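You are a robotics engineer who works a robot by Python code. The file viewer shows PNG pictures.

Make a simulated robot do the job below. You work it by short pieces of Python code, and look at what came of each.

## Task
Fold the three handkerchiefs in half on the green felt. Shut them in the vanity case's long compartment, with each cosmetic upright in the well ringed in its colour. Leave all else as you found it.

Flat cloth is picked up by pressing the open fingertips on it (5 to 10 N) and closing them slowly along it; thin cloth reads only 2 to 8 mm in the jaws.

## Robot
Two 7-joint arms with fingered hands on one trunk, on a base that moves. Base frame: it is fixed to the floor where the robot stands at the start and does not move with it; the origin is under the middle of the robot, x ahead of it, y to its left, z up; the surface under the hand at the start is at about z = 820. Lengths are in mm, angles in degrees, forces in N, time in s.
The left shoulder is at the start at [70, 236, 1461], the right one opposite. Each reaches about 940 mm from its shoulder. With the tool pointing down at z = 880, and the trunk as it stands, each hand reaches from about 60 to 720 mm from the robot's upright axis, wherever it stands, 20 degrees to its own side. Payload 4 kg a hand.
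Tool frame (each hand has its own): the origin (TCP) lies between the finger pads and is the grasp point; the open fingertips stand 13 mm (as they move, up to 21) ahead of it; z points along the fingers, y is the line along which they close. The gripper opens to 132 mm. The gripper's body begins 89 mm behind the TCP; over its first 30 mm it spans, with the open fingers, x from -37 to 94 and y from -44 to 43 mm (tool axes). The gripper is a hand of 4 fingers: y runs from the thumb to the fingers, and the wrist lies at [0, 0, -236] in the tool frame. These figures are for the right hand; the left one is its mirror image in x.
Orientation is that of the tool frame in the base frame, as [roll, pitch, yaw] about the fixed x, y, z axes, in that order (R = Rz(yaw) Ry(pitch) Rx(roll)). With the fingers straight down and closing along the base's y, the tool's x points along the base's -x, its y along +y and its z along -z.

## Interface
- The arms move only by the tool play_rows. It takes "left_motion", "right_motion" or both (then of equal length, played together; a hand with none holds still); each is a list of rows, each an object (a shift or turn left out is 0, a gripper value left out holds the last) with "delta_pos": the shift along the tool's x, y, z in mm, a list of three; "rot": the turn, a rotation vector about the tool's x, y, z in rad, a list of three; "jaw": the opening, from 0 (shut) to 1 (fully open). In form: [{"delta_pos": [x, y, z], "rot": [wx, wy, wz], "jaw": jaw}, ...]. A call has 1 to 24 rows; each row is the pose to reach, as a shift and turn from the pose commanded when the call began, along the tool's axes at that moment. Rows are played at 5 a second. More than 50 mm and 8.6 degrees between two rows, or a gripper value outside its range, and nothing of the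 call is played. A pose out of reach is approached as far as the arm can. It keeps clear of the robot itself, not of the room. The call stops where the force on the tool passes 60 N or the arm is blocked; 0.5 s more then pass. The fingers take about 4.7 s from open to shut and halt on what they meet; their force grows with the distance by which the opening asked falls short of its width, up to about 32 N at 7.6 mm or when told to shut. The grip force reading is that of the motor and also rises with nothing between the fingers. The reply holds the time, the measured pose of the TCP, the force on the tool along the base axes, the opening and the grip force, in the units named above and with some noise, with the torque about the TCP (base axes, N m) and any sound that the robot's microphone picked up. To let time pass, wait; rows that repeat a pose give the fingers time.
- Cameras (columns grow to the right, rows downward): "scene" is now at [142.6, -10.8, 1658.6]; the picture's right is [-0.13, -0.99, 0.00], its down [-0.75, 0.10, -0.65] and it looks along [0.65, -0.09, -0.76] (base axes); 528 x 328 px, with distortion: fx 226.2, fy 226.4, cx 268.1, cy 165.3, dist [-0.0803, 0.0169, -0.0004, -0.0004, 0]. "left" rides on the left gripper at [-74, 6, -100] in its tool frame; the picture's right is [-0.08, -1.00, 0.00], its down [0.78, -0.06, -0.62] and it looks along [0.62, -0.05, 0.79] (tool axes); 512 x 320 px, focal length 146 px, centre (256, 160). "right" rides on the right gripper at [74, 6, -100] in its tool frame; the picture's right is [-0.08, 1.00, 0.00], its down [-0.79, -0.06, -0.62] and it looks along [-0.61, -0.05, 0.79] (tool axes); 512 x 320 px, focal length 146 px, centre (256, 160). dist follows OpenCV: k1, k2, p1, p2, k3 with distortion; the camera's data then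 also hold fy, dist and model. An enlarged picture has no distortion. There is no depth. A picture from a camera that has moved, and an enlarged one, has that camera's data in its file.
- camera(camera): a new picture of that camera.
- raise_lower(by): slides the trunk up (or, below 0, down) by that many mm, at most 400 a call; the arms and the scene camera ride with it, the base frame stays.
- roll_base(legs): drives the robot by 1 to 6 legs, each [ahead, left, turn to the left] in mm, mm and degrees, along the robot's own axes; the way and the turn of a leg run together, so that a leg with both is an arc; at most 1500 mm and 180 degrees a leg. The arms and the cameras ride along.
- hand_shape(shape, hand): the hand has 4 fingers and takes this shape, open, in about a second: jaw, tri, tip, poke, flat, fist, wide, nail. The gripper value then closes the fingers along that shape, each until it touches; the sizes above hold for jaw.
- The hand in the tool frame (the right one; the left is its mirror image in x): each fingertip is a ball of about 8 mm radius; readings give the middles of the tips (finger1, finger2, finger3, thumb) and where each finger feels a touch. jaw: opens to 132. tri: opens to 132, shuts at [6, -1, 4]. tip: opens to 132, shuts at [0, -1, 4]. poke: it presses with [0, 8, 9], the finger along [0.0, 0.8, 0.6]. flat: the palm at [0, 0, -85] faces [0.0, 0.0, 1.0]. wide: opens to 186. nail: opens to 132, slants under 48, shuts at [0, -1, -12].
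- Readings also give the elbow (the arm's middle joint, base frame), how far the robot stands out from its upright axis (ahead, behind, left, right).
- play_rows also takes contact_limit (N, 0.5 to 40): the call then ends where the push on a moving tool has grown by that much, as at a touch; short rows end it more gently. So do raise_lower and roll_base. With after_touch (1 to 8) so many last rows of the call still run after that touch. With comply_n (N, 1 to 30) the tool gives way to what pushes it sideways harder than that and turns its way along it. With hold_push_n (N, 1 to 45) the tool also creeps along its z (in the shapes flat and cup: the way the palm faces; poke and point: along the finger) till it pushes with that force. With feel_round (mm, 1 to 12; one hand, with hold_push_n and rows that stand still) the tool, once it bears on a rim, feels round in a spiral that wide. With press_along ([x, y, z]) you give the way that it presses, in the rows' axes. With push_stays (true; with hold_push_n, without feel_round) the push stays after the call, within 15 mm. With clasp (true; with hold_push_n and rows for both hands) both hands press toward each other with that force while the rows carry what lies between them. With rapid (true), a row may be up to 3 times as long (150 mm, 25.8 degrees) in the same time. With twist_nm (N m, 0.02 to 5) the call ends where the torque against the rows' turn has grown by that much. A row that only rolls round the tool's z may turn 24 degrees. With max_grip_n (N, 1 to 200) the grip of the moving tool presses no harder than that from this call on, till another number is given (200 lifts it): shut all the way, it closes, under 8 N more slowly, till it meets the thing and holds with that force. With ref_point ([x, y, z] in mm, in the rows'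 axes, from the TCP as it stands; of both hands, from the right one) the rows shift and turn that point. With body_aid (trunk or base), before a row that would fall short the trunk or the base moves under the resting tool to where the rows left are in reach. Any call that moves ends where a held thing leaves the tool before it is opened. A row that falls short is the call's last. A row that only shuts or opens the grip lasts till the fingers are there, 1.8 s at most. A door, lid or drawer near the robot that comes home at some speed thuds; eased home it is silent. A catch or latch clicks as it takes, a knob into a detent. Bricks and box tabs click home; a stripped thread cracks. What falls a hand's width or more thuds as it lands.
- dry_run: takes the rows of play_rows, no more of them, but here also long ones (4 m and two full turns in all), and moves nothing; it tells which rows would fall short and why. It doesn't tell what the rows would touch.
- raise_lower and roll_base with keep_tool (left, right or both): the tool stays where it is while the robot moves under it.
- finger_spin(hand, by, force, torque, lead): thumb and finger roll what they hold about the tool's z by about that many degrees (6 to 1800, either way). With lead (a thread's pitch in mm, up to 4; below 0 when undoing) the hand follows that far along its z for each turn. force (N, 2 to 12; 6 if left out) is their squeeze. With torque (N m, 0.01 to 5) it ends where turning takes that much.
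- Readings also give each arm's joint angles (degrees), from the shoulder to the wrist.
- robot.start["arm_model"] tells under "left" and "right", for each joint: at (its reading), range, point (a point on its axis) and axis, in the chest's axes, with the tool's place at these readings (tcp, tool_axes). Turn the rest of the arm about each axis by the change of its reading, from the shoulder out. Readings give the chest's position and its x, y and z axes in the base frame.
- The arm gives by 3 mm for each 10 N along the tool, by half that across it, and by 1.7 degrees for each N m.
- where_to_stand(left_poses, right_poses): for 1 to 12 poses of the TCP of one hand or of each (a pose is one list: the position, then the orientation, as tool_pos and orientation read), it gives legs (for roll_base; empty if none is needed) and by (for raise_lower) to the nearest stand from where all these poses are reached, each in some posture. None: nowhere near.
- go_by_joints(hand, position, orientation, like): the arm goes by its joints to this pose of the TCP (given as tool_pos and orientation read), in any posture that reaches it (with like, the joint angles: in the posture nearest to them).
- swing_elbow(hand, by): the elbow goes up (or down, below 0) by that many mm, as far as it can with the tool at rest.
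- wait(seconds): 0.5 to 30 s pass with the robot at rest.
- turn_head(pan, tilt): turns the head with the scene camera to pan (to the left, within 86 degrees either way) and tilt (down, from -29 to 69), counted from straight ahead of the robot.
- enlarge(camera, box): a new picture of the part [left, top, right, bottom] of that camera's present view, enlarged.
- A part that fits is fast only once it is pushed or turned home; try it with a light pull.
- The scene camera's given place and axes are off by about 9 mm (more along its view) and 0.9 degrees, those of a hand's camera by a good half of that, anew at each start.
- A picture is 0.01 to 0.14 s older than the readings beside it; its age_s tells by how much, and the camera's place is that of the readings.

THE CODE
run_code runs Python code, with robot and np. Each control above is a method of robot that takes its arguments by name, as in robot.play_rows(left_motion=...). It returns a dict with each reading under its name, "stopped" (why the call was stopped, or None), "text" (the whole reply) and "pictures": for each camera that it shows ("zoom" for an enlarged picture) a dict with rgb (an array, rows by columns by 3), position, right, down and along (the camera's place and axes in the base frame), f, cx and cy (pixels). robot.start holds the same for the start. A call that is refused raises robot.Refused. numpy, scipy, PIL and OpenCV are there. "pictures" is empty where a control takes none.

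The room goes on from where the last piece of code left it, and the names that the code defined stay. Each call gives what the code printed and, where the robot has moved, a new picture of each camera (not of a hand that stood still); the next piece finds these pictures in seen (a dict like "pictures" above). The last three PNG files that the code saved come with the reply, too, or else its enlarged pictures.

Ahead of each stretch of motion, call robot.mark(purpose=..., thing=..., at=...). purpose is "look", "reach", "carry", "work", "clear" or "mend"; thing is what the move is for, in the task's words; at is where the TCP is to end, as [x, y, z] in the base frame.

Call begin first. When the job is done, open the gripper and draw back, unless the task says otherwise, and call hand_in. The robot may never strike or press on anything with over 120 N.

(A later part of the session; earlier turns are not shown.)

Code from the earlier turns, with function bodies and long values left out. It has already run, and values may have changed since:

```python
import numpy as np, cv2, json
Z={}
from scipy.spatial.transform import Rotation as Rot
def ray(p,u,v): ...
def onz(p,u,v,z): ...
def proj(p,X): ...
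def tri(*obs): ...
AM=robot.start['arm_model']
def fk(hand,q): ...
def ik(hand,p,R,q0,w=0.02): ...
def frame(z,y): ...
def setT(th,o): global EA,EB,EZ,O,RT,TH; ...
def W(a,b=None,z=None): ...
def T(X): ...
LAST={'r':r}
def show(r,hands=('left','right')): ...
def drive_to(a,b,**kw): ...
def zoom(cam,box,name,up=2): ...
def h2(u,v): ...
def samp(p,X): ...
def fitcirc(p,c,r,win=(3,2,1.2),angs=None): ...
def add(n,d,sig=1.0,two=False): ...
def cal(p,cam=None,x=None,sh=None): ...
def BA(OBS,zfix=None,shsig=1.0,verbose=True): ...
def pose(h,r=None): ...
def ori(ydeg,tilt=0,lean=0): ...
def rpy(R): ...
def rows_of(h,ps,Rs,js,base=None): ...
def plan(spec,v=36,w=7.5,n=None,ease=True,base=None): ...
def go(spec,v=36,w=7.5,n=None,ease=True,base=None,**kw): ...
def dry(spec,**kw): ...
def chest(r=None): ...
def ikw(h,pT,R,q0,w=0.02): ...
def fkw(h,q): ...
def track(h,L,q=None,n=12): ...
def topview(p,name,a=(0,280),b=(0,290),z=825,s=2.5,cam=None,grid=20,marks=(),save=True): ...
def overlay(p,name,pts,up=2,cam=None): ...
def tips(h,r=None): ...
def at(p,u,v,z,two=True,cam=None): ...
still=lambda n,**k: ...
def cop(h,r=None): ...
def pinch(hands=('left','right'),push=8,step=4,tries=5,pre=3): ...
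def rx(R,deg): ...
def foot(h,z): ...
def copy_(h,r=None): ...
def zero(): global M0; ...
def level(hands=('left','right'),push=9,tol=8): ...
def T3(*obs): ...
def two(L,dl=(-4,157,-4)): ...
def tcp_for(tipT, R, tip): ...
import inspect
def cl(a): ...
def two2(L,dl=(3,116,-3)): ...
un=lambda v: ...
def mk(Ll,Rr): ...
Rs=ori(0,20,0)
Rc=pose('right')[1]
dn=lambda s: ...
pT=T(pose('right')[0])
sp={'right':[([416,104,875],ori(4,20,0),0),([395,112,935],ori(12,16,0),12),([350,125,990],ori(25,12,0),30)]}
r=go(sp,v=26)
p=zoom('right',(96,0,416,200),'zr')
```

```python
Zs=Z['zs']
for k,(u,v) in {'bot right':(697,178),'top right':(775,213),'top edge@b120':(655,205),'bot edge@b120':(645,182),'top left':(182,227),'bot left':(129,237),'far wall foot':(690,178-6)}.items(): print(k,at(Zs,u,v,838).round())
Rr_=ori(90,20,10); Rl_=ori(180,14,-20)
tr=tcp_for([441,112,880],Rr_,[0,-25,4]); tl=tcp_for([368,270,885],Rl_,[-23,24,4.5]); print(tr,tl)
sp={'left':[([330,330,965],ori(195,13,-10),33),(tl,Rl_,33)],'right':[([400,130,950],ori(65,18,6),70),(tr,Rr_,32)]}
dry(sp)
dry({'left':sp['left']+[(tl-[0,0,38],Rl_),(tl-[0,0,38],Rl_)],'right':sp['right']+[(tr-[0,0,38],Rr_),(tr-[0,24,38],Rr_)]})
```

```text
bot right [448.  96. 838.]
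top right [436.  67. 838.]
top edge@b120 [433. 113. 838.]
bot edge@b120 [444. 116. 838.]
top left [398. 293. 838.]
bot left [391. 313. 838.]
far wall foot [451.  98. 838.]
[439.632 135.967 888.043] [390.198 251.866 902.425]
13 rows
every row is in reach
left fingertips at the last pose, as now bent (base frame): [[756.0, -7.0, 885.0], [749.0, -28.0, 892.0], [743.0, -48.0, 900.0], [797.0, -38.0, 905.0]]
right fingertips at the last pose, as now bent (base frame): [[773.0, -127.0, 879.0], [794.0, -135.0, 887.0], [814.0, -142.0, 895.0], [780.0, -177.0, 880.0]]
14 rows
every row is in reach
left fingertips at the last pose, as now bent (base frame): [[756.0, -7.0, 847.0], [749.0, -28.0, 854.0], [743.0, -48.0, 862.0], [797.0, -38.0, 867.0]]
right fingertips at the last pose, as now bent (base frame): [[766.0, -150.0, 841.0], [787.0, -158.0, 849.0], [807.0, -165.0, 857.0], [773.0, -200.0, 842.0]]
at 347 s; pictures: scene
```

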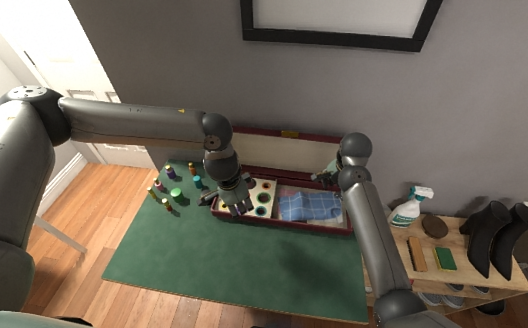

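```python
tr=tcp_for([440,112,870],Rr_,[0,-14,4]); tl=tcp_for([364,273,878],Rl_,[-23,12,4.5])
robot.mark(purpose='mend',thing='blue handkerchief',at=W(tr-[0,24,25]).tolist())
r=robot.hand_shape(shape='tip',hand='right'); show(r,['right'])
sp={'left':[([325,335,965],ori(195,13,-10),15),(tl,Rl_,8)],'right':[([395,125,955],ori(70,18,6),60),(tr,Rr_,10)]}
m=plan(sp,n=22); tx=robot.dry_run(**m)['text']; print(tx)
if 'every row is in reach' in tx:
    r=robot.play_rows(**m); show(r); print(T(tips('right')).round(),T(tips('left')).round())
    p=zoom('right',(136,40,376,190),'zr'); overlay(p,'zr',foot('right',836)+[W(440,112,836)])
    topview(p,'tvr',a=(380,475),b=(40,200),z=836,s=5,marks=[T(tips('right'))[3]])
    p=zoom('left',(96,0,416,200),'zl'); t=T(tips('left')); t[:,2]=845; overlay(p,'zl',list(W(t)))
```

```text
t 347.7 stopped None base [155.0, 177.7, -17.3] chest z 1401.2
  right T [349.2 124.8 989.3] rpy [168.7, 5.1, 97.4] F [-0.   0.1  0.4] w 131.8 g 0.1 q [  23.    1.  -19.   94.   19. -104.  -25.]
every row is in reach
left fingertips at the last pose, as now bent (base frame): [[742.0, -1.0, 875.0], [735.0, -21.0, 882.0], [728.0, -42.0, 890.0], [783.0, -31.0, 895.0]]
right fingertips at the last pose, as now bent (base frame): [[786.0, -66.0, 893.0], [804.0, -97.0, 883.0], [826.0, -83.0, 906.0], [763.0, -232.0, 858.0]]
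t 352.7 stopped None base [155.0, 177.7, -17.3] chest z 1400.8
  left T [374.2 253.7 892.5] rpy [-165.9, -19.8, -107.3] F [-0.   0.4 -0.1] w 7.7 g 0.0 q [  77.   14. -111.   69.  -39.   -5.  -33.]
  right T [438.4 124.4 876.2] rpy [169.4, 19.7, 159.7] F [-0.1 -1.   0.5] w 10.8 g 0.1 q [ 27.  -5.   2.  66. -15. -72. -74.]
   > left joints allow a turn about the tool's z of: [160.0, -300.0]
   > right joints allow a turn about the tool's z of: [50.0, -240.0]
[[412. 223. 895.]
 [441. 139. 875.]
 [456. 219. 910.]
 [440. 110. 869.]] [[364. 272. 877.]
 [363. 251. 885.]
 [363. 230. 893.]
 [388. 253. 892.]]
at 353 s; pictures: scene, right, left, zr.png, tvr.png, zl.png
```

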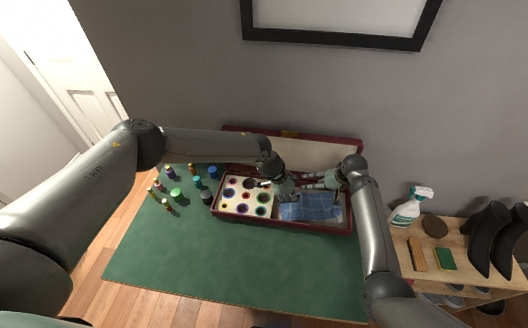

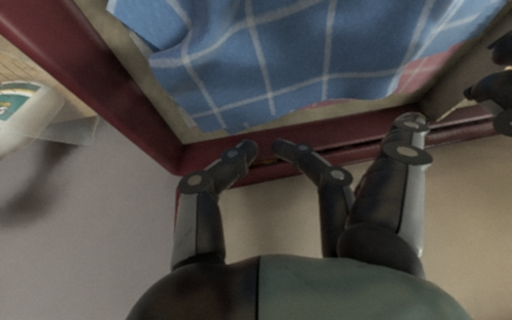

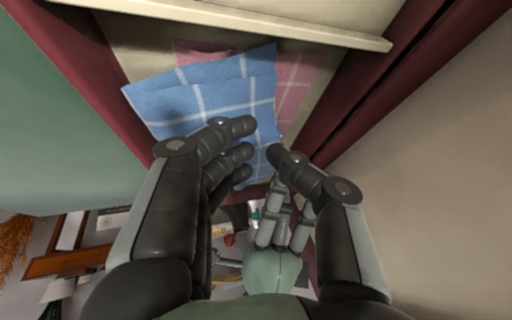

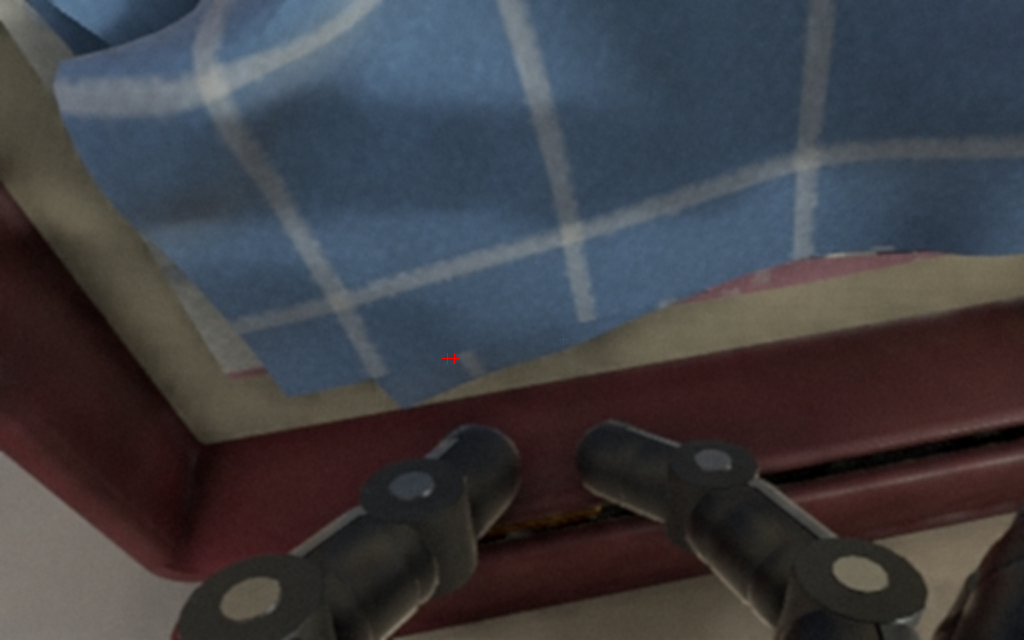

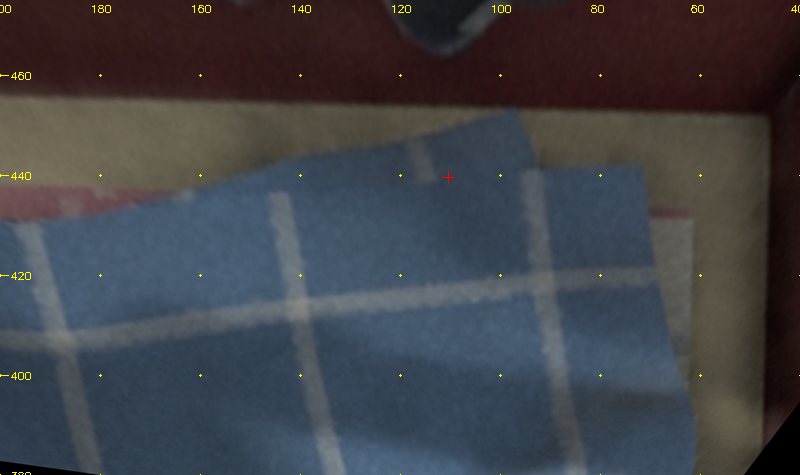

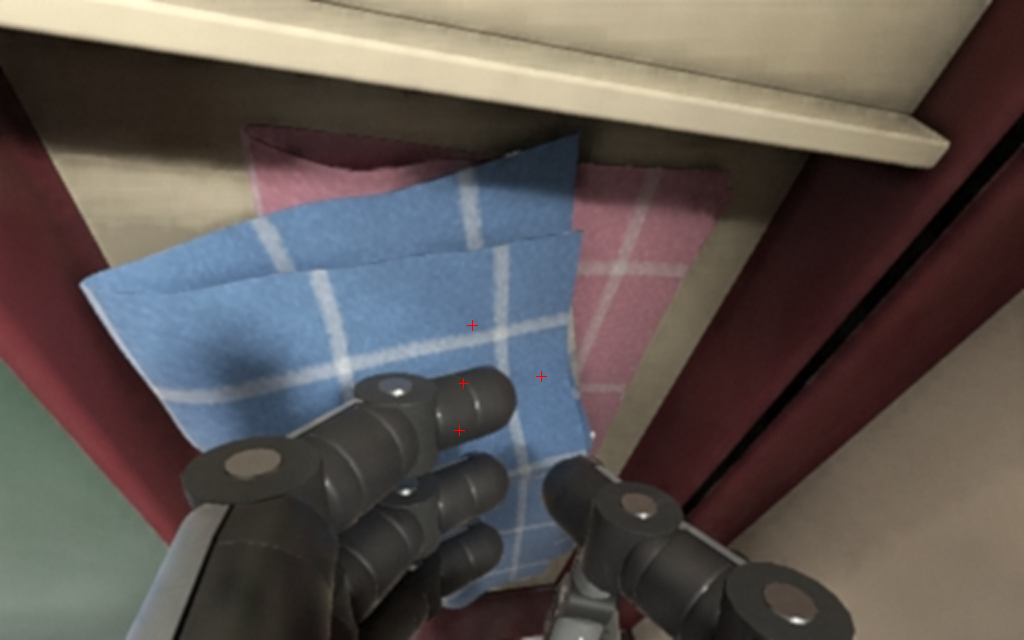

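```python
pl_=T(pose('left')[0]); pr_=T(pose('right')[0])
r=go({'left':[(pl_+[1,2,-29],Rl_)],'right':[(pr_+[7,-5,-24],Rr_)]},v=9)
print(T(tips('right')).round(1),T(tips('left')).round(1))
p=zoom('right',(196,90,316,165),'zr'); overlay(p,'zr',foot('right',834))
p=zoom('left',(176,60,356,173),'zl')
```

```text
t 354.2 stopped None base [155.0, 177.7, -17.3] chest z 1400.9
  left T [375.9 255.5 863.4] rpy [-165.9, -19.8, -107.3] F [ 0.1  0.3 -0.1] w 7.9 g 0.0 q [  74.   12. -112.   64.  -36.   -4.  -35.]
  right T [446.  119.6 851.6] rpy [169.4, 19.6, 159.2] F [-0.7 -0.5  0.6] w 9.7 g 0.0 q [ 29.  -5.   2.  59. -12. -68. -77.]
   > left joints allow a turn about the tool's z of: [160.0, -310.0]
   > right joints allow a turn about the tool's z of: [60.0, -240.0]
[[421.  218.4 870.9]
 [448.  132.4 849.6]
 [464.6 215.5 885.9]
 [447.  105.6 844.8]] [[365.8 274.  847.7]
 [364.9 253.2 856.3]
 [364.6 231.3 863.5]
 [389.7 255.3 863.2]]
at 354 s; pictures: scene, right, left, zr.png, zl.png
```

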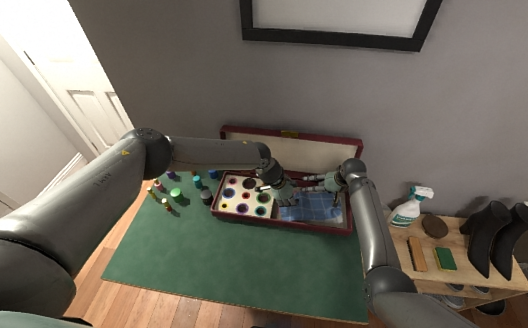

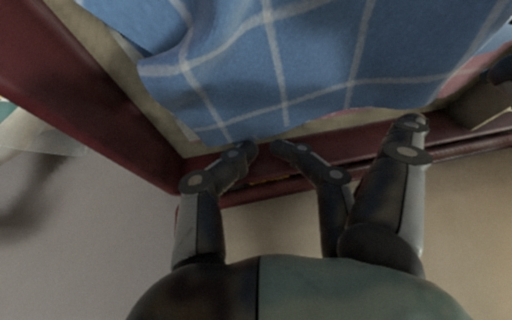

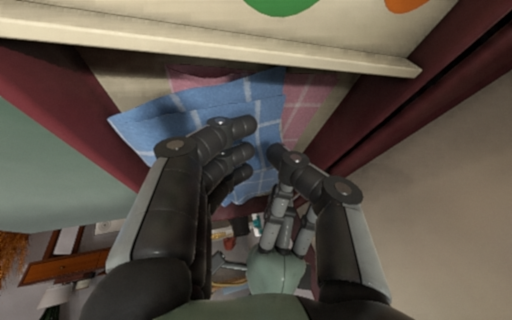

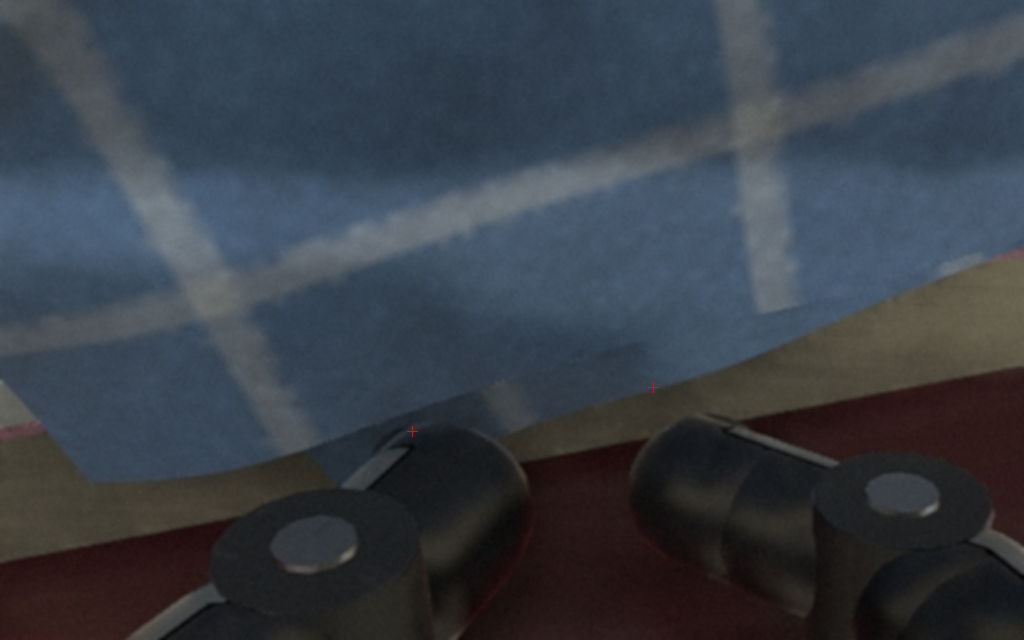

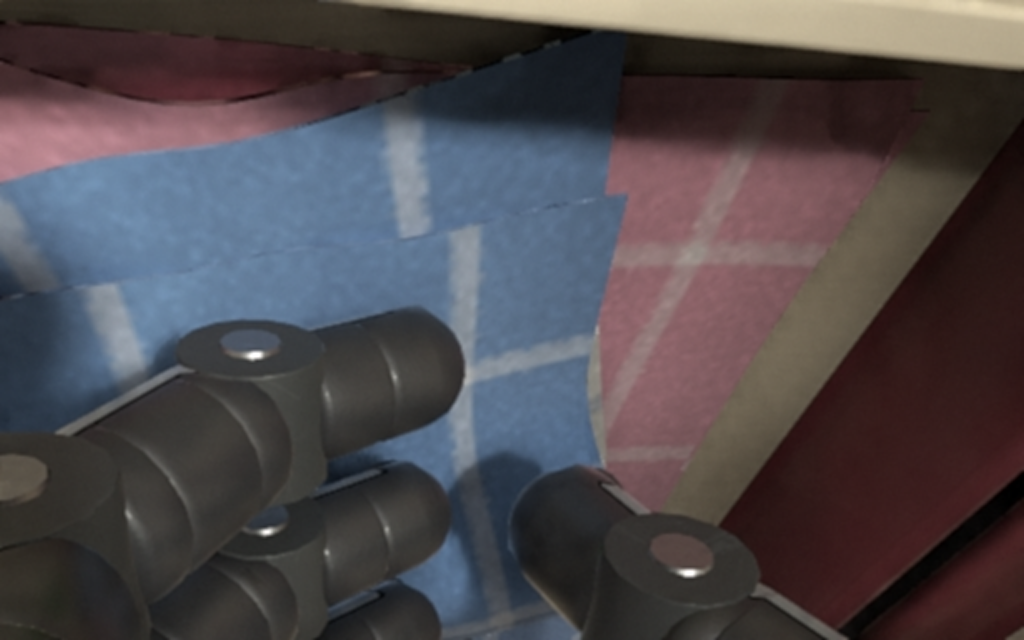

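```python
def vec(h,v): return (pose(h)[1].T@RT@np.array(v,float))
r=robot.play_rows(left_motion=[{'delta_pos':vec('left',[0,0,-s]).round(2).tolist()} for s in np.arange(1,9,1.)],contact_limit=1.2); show(r,['left']); print(T(tips('left'))[0].round(1))
dnr=vec('right',[0,0,-1]).round(4).tolist()
r=robot.play_rows(right_motion=[{'delta_pos':vec('right',[0,0,-s]).round(2).tolist()} for s in (1.5,3,3,3,3,3)],hold_push_n=5.5,press_along=dnr); show(r); print(T(tips('right'))[3].round(1))
p=zoom('right',(196,90,316,165),'zr'); overlay(p,'zr',foot('right',834))
```

```text
t 356.2 stopped None base [155.0, 177.7, -17.3] chest z 1400.9
  left T [376.3 254.6 855.3] rpy [-165.9, -19.9, -107.3] F [-0.1  0.5  0.4] w 7.9 g 0.0 q [  73.   12. -112.   63.  -35.   -3.  -36.]
   > left joints allow a turn about the tool's z of: [160.0, -310.0]
[366.2 273.  839.6]
t 357.7 stopped None base [155.0, 177.7, -17.3] chest z 1400.9
  left T [375.7 255.2 855.8] rpy [-165.9, -19.9, -107.3] F [0.3 0.5 0.1] w 8.1 g 0.1 q [  73.   12. -112.   63.  -35.   -3.  -36.]
  right T [445.8 119.  849.9] rpy [169.6, 19.6, 159.2] F [-2.2 -1.1  6.5] w 11.4 g 0.1 q [ 29.  -4.   2.  58. -12. -67. -77.]
   > right_touch: [-, -, -, [6.6, -15.7, 14.7]]
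   > right joints allow a turn about the tool's z of: [60.0, -240.0]
[445.7 105.7 844.6]
at 358 s; pictures: scene, left, zr.png
```

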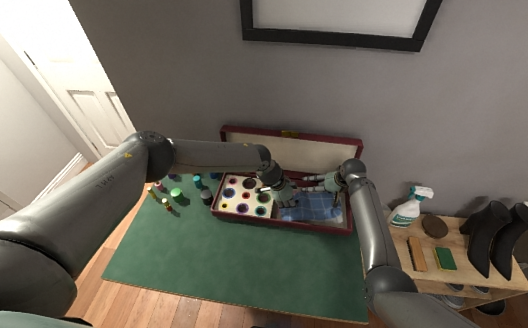

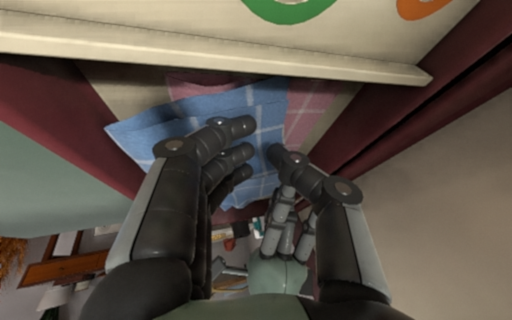

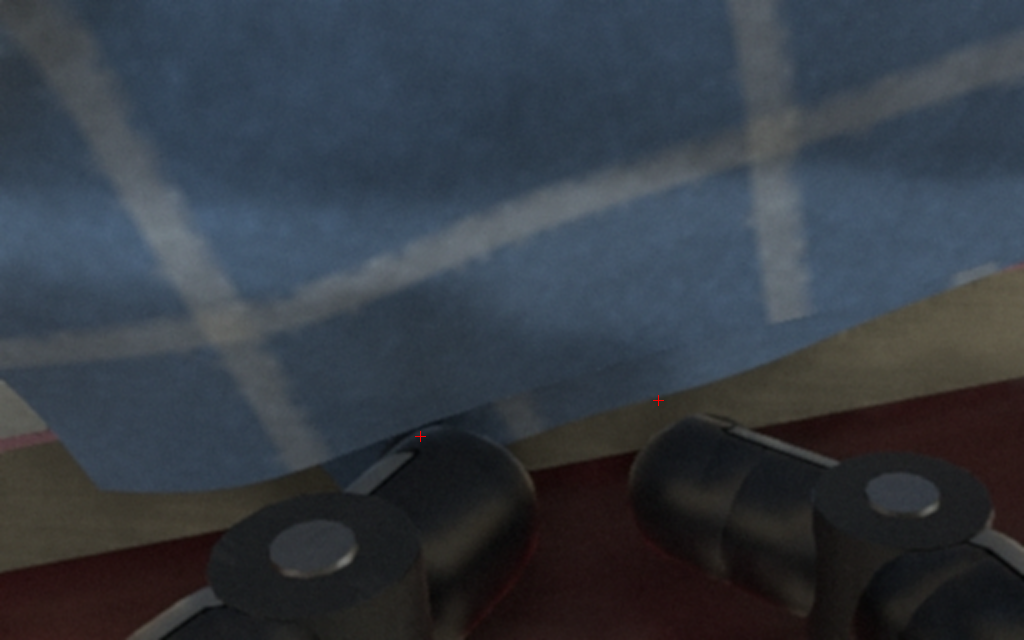

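```python
r=robot.play_rows(left_motion=[{'delta_pos':vec('left',[0,0,-s]).round(2).tolist()} for s in np.arange(.75,4.6,.75)],contact_limit=1.2); show(r,['left']); print(T(tips('left'))[0].round(1))
r=robot.play_rows(right_motion=[{'delta_pos':vec('right',[-s*.08,-s,0]).round(2).tolist()} for s in (2,6,10,14,18,21,23)],hold_push_n=4,press_along=vec('right',[0,0,-1]).round(4).tolist()); show(r); print(T(tips('right'))[3].round(1))
p=zoom('right',(136,40,376,190),'zr'); topview(p,'tvr',a=(380,475),b=(40,200),z=836,s=5,marks=[T(tips('right'))[3]])
p=zoom('left',(176,60,356,173),'zl')
```

```text
t 359.1 stopped stopped in row 4 (left hand): the force on the tool changed by as much as was asked; the commanded pose now lies on the row's line, as far along as the tool got base [155.0, 177.7, -17.3] chest z 1400.9
  left T [375.6 255.2 854.9] rpy [-166.0, -19.8, -107.3] F [-0.6  0.3  1.5] w 7.7 g 0.2 q [  73.   11. -112.   62.  -35.   -3.  -36.]
   > right_touch: [-, -, -, [6.0, -17.8, 14.6]]
   > left joints allow a turn about the tool's z of: [160.0, -310.0]
   > stopped in row 4 (left hand): the force on the tool changed by as much as was asked; the commanded pose now lies on the row's line, as far along as the tool got
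[365.6 273.7 839.2]
t 360.8 stopped None base [155.0, 177.7, -17.3] chest z 1400.9
  left T [375.9 255.1 854.7] rpy [-165.9, -19.8, -107.3] F [-0.5  0.4  1.4] w 7.9 g 0.0 q [  73.   11. -112.   62.  -35.   -3.  -36.]
  right T [444.6  96.4 850.3] rpy [169.5, 19.7, 159.2] F [-0.6  1.   3.4] w 9.9 g 0.0 q [ 29.  -3.   4.  60. -14. -68. -77.]
   > right_touch: [-, -, -, [5.9, -15.4, 14.1]]
   > right joints allow a turn about the tool's z of: [70.0, -230.0]
[445.5  83.6 845. ]
at 361 s; pictures: scene, right, zr.png, tvr.png, zl.png
```

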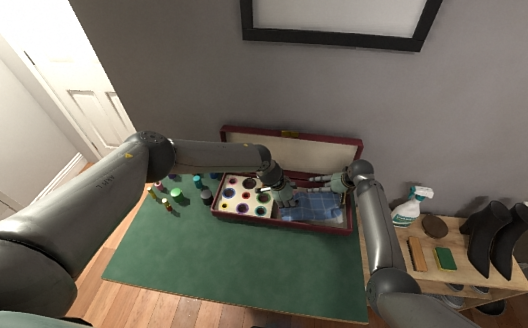

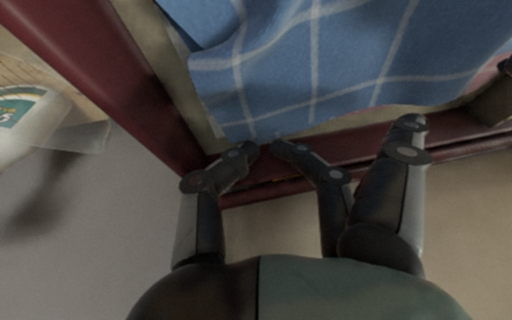

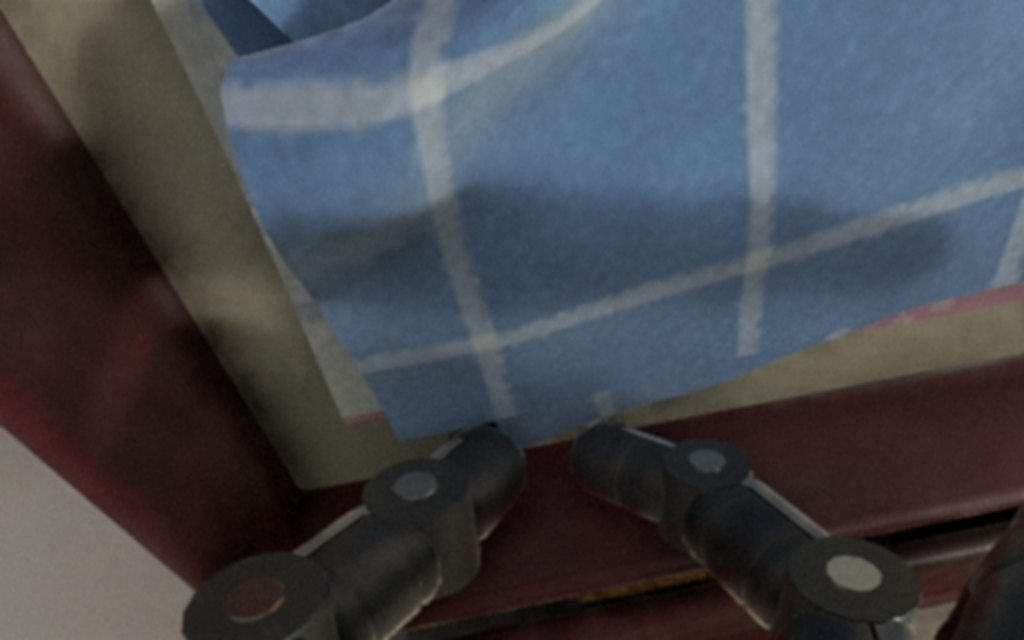

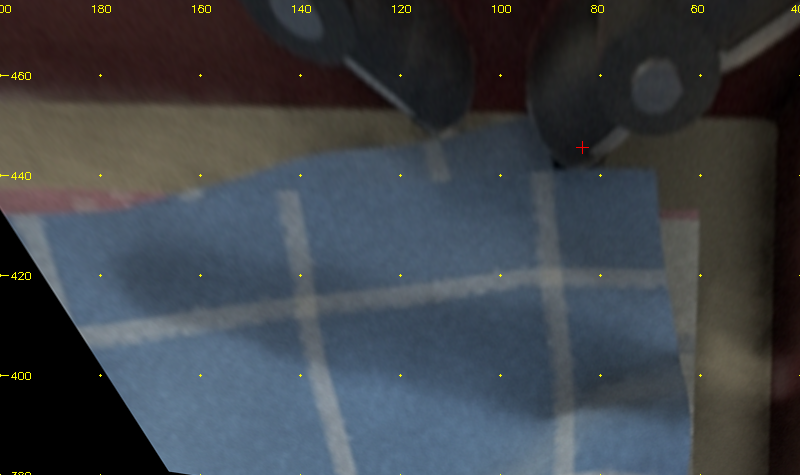

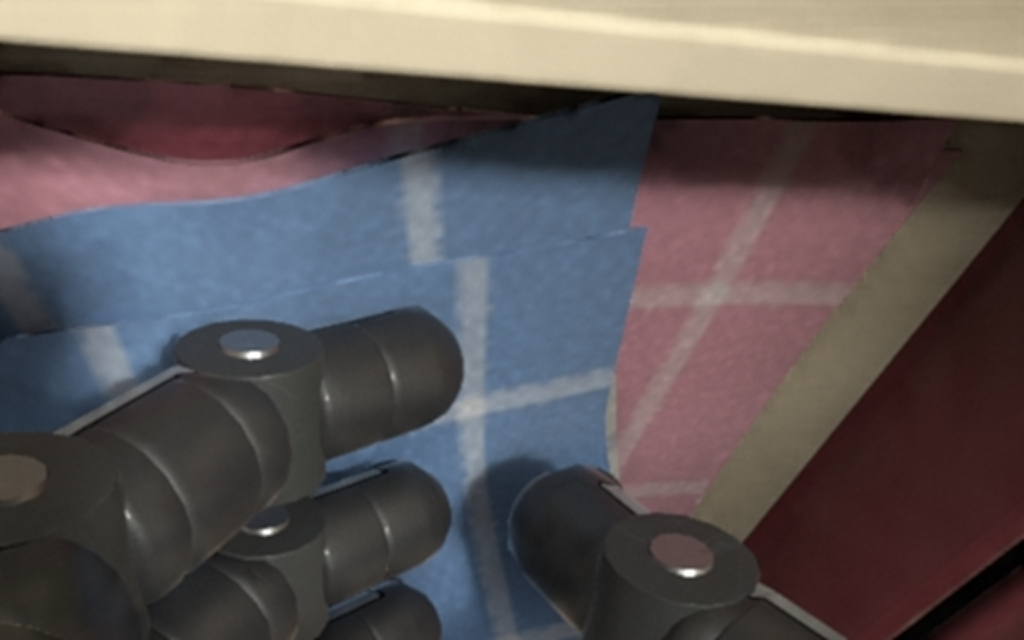

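```python
pl_=T(pose('left')[0]); pr_=T(pose('right')[0])
robot.mark(purpose='clear',thing='blue handkerchief',at=W(300,330,990).tolist())
sp={'left':[(pl_+[-1,0,24],Rl_,8),([355,275,935],ori(188,14,-12),20),([300,330,990],ori(205,14,-3),40)],
    'right':[(pr_+[-4,1,26],Rr_,10),([395,100,945],ori(90,16,6),20),([250,100,1030],ori(90,14,0),40)]}
m=plan(sp,v=30); tx=robot.dry_run(**m)['text']; print(tx)
if 'every row is in reach' in tx:
    r=robot.play_rows(**m); show(r)
    zoom('scene',(265,175,365,236),'zs')
def Rgrip(phi,tilt): return RT@Rot.from_euler('z',phi,degrees=True).as_matrix()@RT.T@ori(270,tilt)
def p6(pT,R): return W(pT).round(1).tolist()+Rot.from_matrix(R).as_euler('xyz',degrees=True).round(2).tolist()
poses=[p6([435,360,885],Rgrip(-25,20)),p6([437,430,870],Rgrip(-15,20)),p6([439,500,885],Rgrip(-10,20)),p6([475,601,862],Rgrip(-10,20)),p6([446,788,882],Rgrip(0,20)),p6([284,727,882],Rgrip(0,20)),p6([345,585,866],Rgrip(-80,20)),p6([316,363,878],Rgrip(-25,20))]
w_=robot.where_to_stand(left_poses=poses); print(w_['text'])
```

```text
every row is in reach
left fingertips at the last pose, as now bent (base frame): [[695.0, 92.0, 979.0], [698.0, 69.0, 982.0], [701.0, 47.0, 986.0], [723.0, 73.0, 988.0]]
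right fingertips at the last pose, as now bent (base frame): [[599.0, -30.0, 1033.0], [598.0, -122.0, 1024.0], [642.0, -44.0, 1044.0], [590.0, -148.0, 1026.0]]
t 363.7 stopped None base [155.0, 177.7, -17.3] chest z 1401.5
  left T [300.1 331.7 989.6] rpy [-168.9, -9.0, -82.3] F [-0.   0.4  0. ] w 37.4 g 0.0 q [  86.   23. -104.   96.  -67.  -17.    8.]
  right T [ 250.2  100.7 1029.2] rpy [-179.9, 14.1, 162.8] F [-0.1 -1.   0.9] w 38.5 g 0.0 q [   8.   -7.   -4.  119.  -17. -115.  -71.]
   > left joints allow a turn about the tool's z of: [200.0, -170.0]
   > right joints allow a turn about the tool's z of: [260.0, -20.0]
legs: [[0.0, 75.0, 0.0], [0.0, 0.0, -15.0]]
by: -200.0
at 364 s; pictures: scene, right, left, zs.png
```

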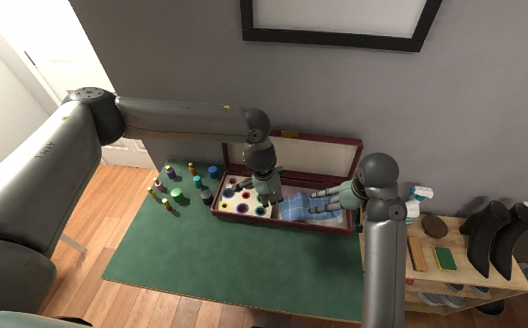

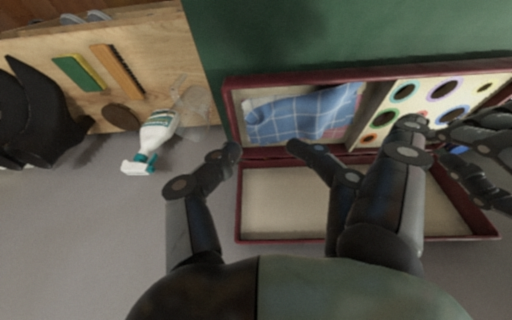

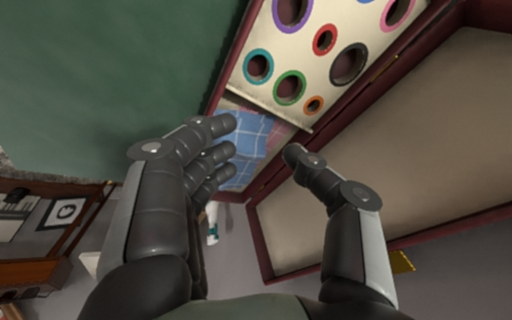

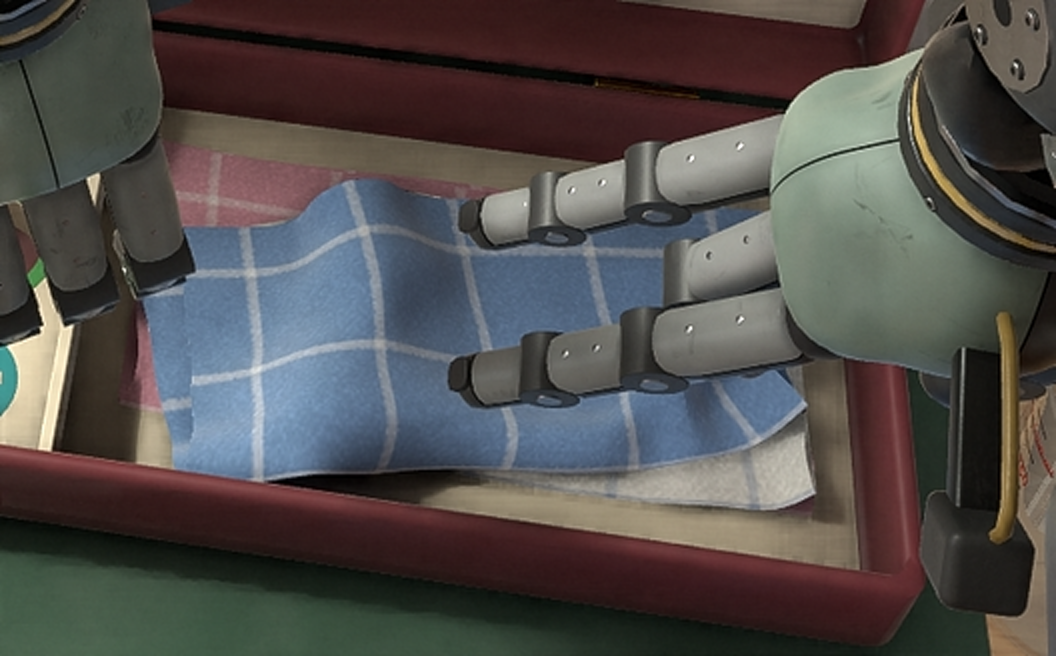

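```python
zoom('scene',(140,150,228,220),'cos0'); 
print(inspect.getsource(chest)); print(AM['left']['range']); print(LAST['r']['text'])
c,C=chest(); print(T(c),(RT.T@C).round(2))
def reach(base_a,base_b,cz,items,q0=(20,10,-30,85,0,-85,-50)):
    cT=T(c)+np.array([base_a+261,base_b-270,cz-c[2]]); 
    for n,pT,R in items:
        q,e=ik('left',C.T@(W(pT)-W(cT)),C.T@R,np.array(q0,float),.05); print(n,q.round(),round(e,1))
items=[('w orange',[435,360,885],Rgrip(-25,20)),('w black',[437,430,870],Rgrip(-15,20)),('w pink',[439,500,885],Rgrip(-10,20)),('w green',[375,361,870],Rgrip(-25,15)),('blue',[475,601,862],Rgrip(-10,20)),('orange',[474,696,880],Rgrip(0,20)),('purple',[446,788,882],Rgrip(0,20)),('red',[284,727,882],Rgrip(0,15)),('black',[345,585,866],Rgrip(-80,20)),('w teal',[316,363,878],Rgrip(-25,15))]
for st in [(-225,470,1340),(-225,500,1300)]: print(st); reach(*st,items)
```

```text
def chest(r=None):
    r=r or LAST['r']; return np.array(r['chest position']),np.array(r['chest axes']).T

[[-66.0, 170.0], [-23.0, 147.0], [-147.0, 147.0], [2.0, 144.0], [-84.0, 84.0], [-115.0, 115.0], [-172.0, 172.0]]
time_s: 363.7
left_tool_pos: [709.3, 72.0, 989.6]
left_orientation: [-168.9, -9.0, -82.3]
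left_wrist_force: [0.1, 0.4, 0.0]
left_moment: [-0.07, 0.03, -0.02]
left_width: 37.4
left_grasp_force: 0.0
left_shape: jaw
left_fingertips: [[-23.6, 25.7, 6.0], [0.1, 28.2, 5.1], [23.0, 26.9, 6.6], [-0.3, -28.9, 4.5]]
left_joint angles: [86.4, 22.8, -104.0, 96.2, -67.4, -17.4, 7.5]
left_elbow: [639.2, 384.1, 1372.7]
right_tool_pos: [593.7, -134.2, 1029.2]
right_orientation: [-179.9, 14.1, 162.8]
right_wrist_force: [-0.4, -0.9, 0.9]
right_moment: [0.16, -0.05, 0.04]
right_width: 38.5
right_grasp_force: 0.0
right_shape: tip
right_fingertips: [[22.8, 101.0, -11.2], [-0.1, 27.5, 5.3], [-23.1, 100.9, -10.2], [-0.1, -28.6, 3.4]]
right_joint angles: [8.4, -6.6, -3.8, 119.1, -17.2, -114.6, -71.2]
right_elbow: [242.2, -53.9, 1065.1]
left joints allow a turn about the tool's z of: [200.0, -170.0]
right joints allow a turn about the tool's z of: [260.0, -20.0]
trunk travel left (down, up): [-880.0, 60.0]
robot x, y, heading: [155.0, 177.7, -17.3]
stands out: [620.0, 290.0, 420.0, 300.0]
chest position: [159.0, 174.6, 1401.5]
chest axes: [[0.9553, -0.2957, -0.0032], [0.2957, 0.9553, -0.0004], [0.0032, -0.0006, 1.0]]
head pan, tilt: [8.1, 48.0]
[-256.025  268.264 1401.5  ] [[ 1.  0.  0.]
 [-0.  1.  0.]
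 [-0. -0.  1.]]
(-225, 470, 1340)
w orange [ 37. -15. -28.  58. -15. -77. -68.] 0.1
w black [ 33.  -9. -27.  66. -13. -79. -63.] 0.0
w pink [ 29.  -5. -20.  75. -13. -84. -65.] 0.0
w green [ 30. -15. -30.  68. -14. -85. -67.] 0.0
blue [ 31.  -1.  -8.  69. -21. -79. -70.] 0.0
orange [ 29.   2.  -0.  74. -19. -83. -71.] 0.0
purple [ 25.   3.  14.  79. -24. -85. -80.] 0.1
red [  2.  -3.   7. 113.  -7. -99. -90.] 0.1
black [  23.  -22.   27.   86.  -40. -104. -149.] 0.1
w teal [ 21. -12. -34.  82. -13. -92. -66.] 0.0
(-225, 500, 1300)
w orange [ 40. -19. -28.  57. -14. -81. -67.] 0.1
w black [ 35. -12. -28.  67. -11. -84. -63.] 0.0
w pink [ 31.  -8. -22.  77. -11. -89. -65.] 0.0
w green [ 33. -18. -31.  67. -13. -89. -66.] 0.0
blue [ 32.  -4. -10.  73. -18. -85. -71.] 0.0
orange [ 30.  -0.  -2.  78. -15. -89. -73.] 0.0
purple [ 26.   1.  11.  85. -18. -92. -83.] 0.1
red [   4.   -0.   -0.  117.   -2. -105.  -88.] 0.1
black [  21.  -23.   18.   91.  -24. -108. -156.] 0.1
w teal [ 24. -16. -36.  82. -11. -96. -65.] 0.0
at 364 s; pictures: cos0.png
```

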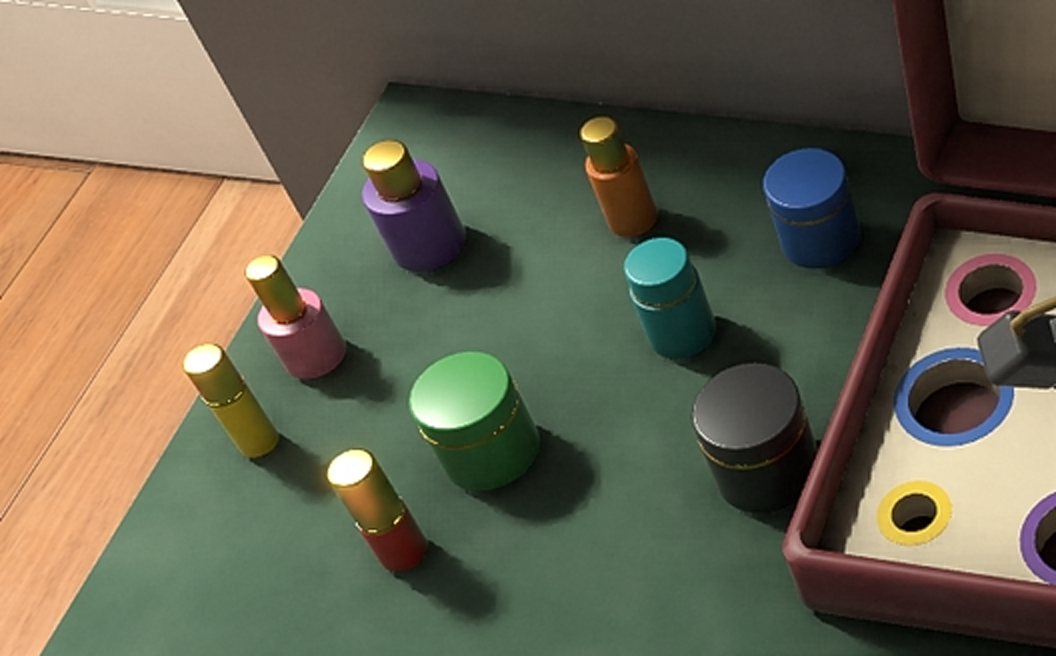

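```python
robot.mark(purpose='reach',thing='green jar',at=W(338,709,864).tolist())
r=robot.swing_elbow(hand='left',by=-260); show(r,['left'])
sp={'left':[([240,400,1015],Rgrip(-35,13),50),([185,480,1025],Rgrip(-8,10),58)]}
m=plan(sp); tx=robot.dry_run(**m)['text']; print(tx)
if 'every row is in reach' in tx:
    r=robot.play_rows(**m); show(r,['left'])
    r=drive_to(-225,470)
    r=robot.raise_lower(by=-60); show(r)
    zoom('scene',(180,110,300,200),'cos1'); zoom('left',(136,60,436,247),'cl1')
```

```text
t 364.9 stopped None base [155.0, 177.7, -17.3] chest z 1401.1
  left T [299.5 331.  989.7] rpy [-168.9, -9.2, -82.3] F [0.  0.3 0.2] w 37.6 g 0.0 q [ 70.  24. -81.  93. -82. -29.   0.]
   > left hand out of reach, approached as far as the arm can: row 1
every row is in reach
left fingertips at the last pose, as now bent (base frame): [[611.0, 231.0, 1015.0], [632.0, 222.0, 1020.0], [652.0, 212.0, 1023.0], [656.0, 273.0, 1022.0]]
t 367.4 stopped None base [155.0, 177.7, -17.3] chest z 1399.0
  left T [ 184.9  480.3 1025.3] rpy [-179.8, -9.8, -24.9] F [ 0.5  0.3 -0.1] w 57.2 g 0.1 q [  95.   50. -109.  126.  -72.  -16.   67.]
   > left joints allow a turn about the tool's z of: [240.0, -100.0]
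leg [ 35.4 200.    0.2]
t 369.6 stopped None base [246.3, 357.7, -16.7] chest z 1399.1
  left T [ 218.4  684.1 1024.7] rpy [-179.8, -9.9, -24.5] F [-0.1  0.2 -0.2] w 57.2 g 0.0 q [  95.   50. -109.  126.  -72.  -16.   67.]
  right T [ 286.6  305.5 1029.4] rpy [-179.8, 14.0, 163.3] F [ 0.1 -0.4  0.8] w 38.7 g 0.1 q [   9.   -7.   -4.  119.  -17. -115.  -71.]
base T [-226.  469.    0.]
t 370.9 stopped None base [246.3, 357.5, -16.8] chest z 1338.9
  left T [218.2 683.8 965.7] rpy [-179.8, -10.0, -24.6] F [0.  0.2 0. ] w 57.2 g 0.1 q [  95.   50. -109.  126.  -72.  -16.   67.]
  right T [286.4 305.  970.1] rpy [-179.9, 14.1, 163.3] F [-0.2 -0.6  0.7] w 38.7 g 0.0 q [   9.   -7.   -4.  119.  -17. -115.  -71.]
at 371 s; pictures: scene, right, left, cos1.png, cl1.png
```

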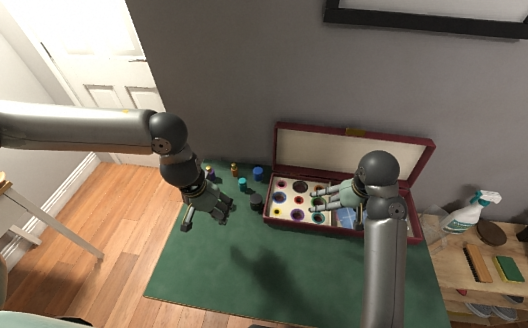

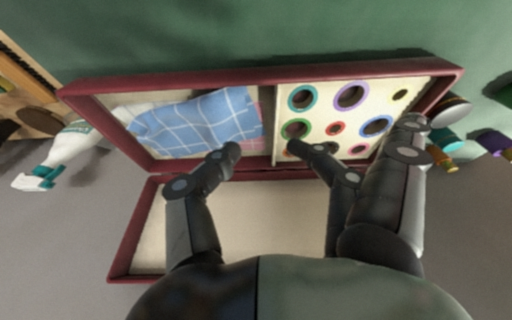

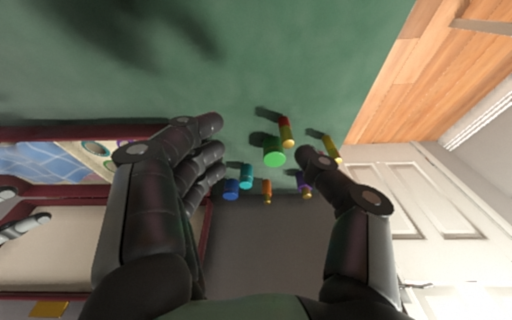

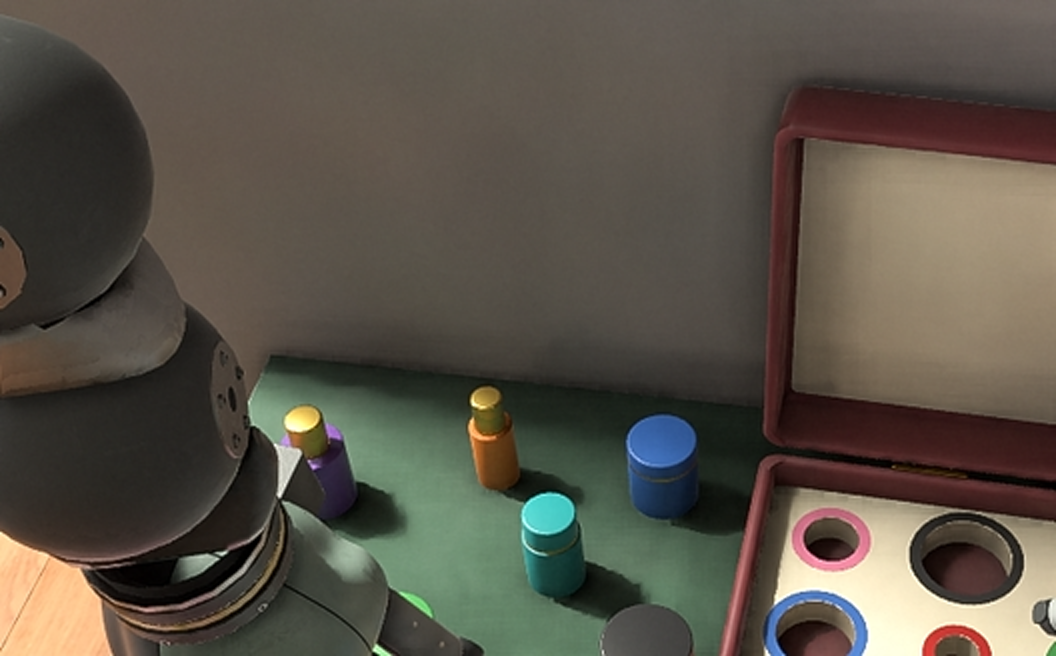

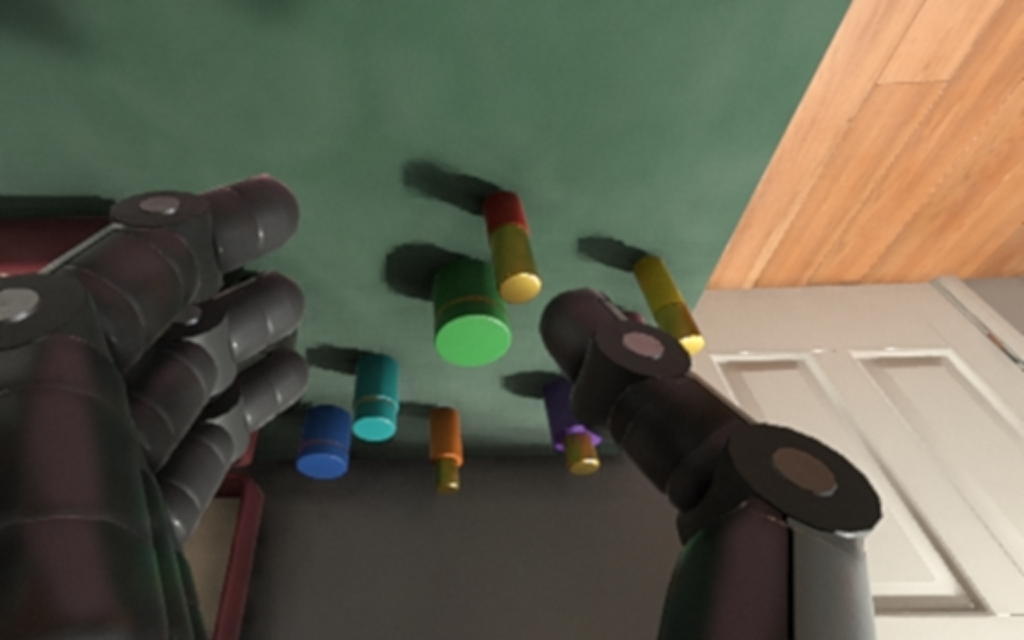

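```python
q0=np.array(LAST['r']['left_joint angles'])
tgt=[318,709,965]; Rg_=Rgrip(-8,10)
q1,e=ikw('left',tgt,Rg_,[15,5,-10,105,-5,-100,-70],.05); print(q1.round(),e)
for t in np.linspace(0,1,9):
    p,R,pts=fkw('left',q0+(q1-q0)*t); print(p.round(),R[:,2].round(2),'elbow',pts[3].round())
zoom('scene',(195,150,275,215),'cos1b')
for k,o in {'blue':[('cos0',806,181,1),('cos1',662,442,1),('cl1',322,464,1)],'teal':[('cos0',656,261,1),('cos1',549,513,1),('cl1',374,429,1)],'orange':[('cos0',598,129,1),('cos1',486,397,1),('cl1',448,486,1)],'purple':[('cos0',386,156,1),('cos1',302,418,1),('cl1',584,466,1)],
 'green':[('cos0',460,390,1),('cl1',473,339,1)],'red':[('cos0',350,468,1),('cl1',520,288,1)],'yellow':[('cos0',204,359,1),('cl1',692,344,1)]}.items(): print(k,T3(*o), T3(*o[:2]))
```

```text
[  16.   -1.    2.  109.   -1. -115. -100.] 3.3543166888740226
[214. 683. 968.] [ 0.18 -0.02 -0.98] elbow [  86.  951. 1351.]
[ 278.  557. 1006.] [ 0.41 -0.26 -0.87] elbow [ 112.  921. 1313.]
[ 324.  455. 1077.] [ 0.59 -0.45 -0.67] elbow [ 127.  889. 1268.]
[ 365.  405. 1161.] [ 0.74 -0.5  -0.45] elbow [ 130.  857. 1219.]
[ 408.  419. 1225.] [ 0.87 -0.39 -0.31] elbow [ 120.  824. 1169.]
[ 446.  487. 1237.] [ 0.92 -0.18 -0.34] elbow [  98.  792. 1121.]
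[ 455.  579. 1183.] [ 0.84  0.02 -0.55] elbow [  64.  760. 1077.]
[ 415.  661. 1079.] [ 0.57  0.09 -0.81] elbow [  19.  728. 1040.]
[319. 709. 963.] [ 0.18 -0.02 -0.98] elbow [ -34.  697. 1014.]
blue (array([472.4, 599.5, 866.2]), [1.9, 3.6, 5.5]) (array([477.6, 602.8, 863.2]), [0.6, 0.6])
teal (array([410.3, 646.8, 875.2]), [2.4, 3.0, 5.4]) (array([412.7, 649.2, 875.2]), [0.2, 0.2])
orange (array([476.6, 696. , 883.2]), [2.9, 2.7, 5.4]) (array([474.5, 696.5, 888.3]), [0.3, 0.3])
purple (array([451.8, 790.7, 879.6]), [1.7, 2.2, 3.7]) (array([451.9, 792.3, 880.5]), [0.6, 0.6])
green (array([336.3, 708.7, 864.9]), [4.7, 4.7]) (array([336.3, 708.7, 864.9]), [4.7, 4.7])
red (array([281.8, 725.7, 884.3]), [4.4, 4.4]) (array([281.8, 725.7, 884.3]), [4.4, 4.4])
yellow (array([340.5, 828.2, 864.9]), [1.6, 1.6]) (array([340.5, 828.2, 864.9]), [1.6, 1.6])
at 371 s; pictures: cos1b.png
```

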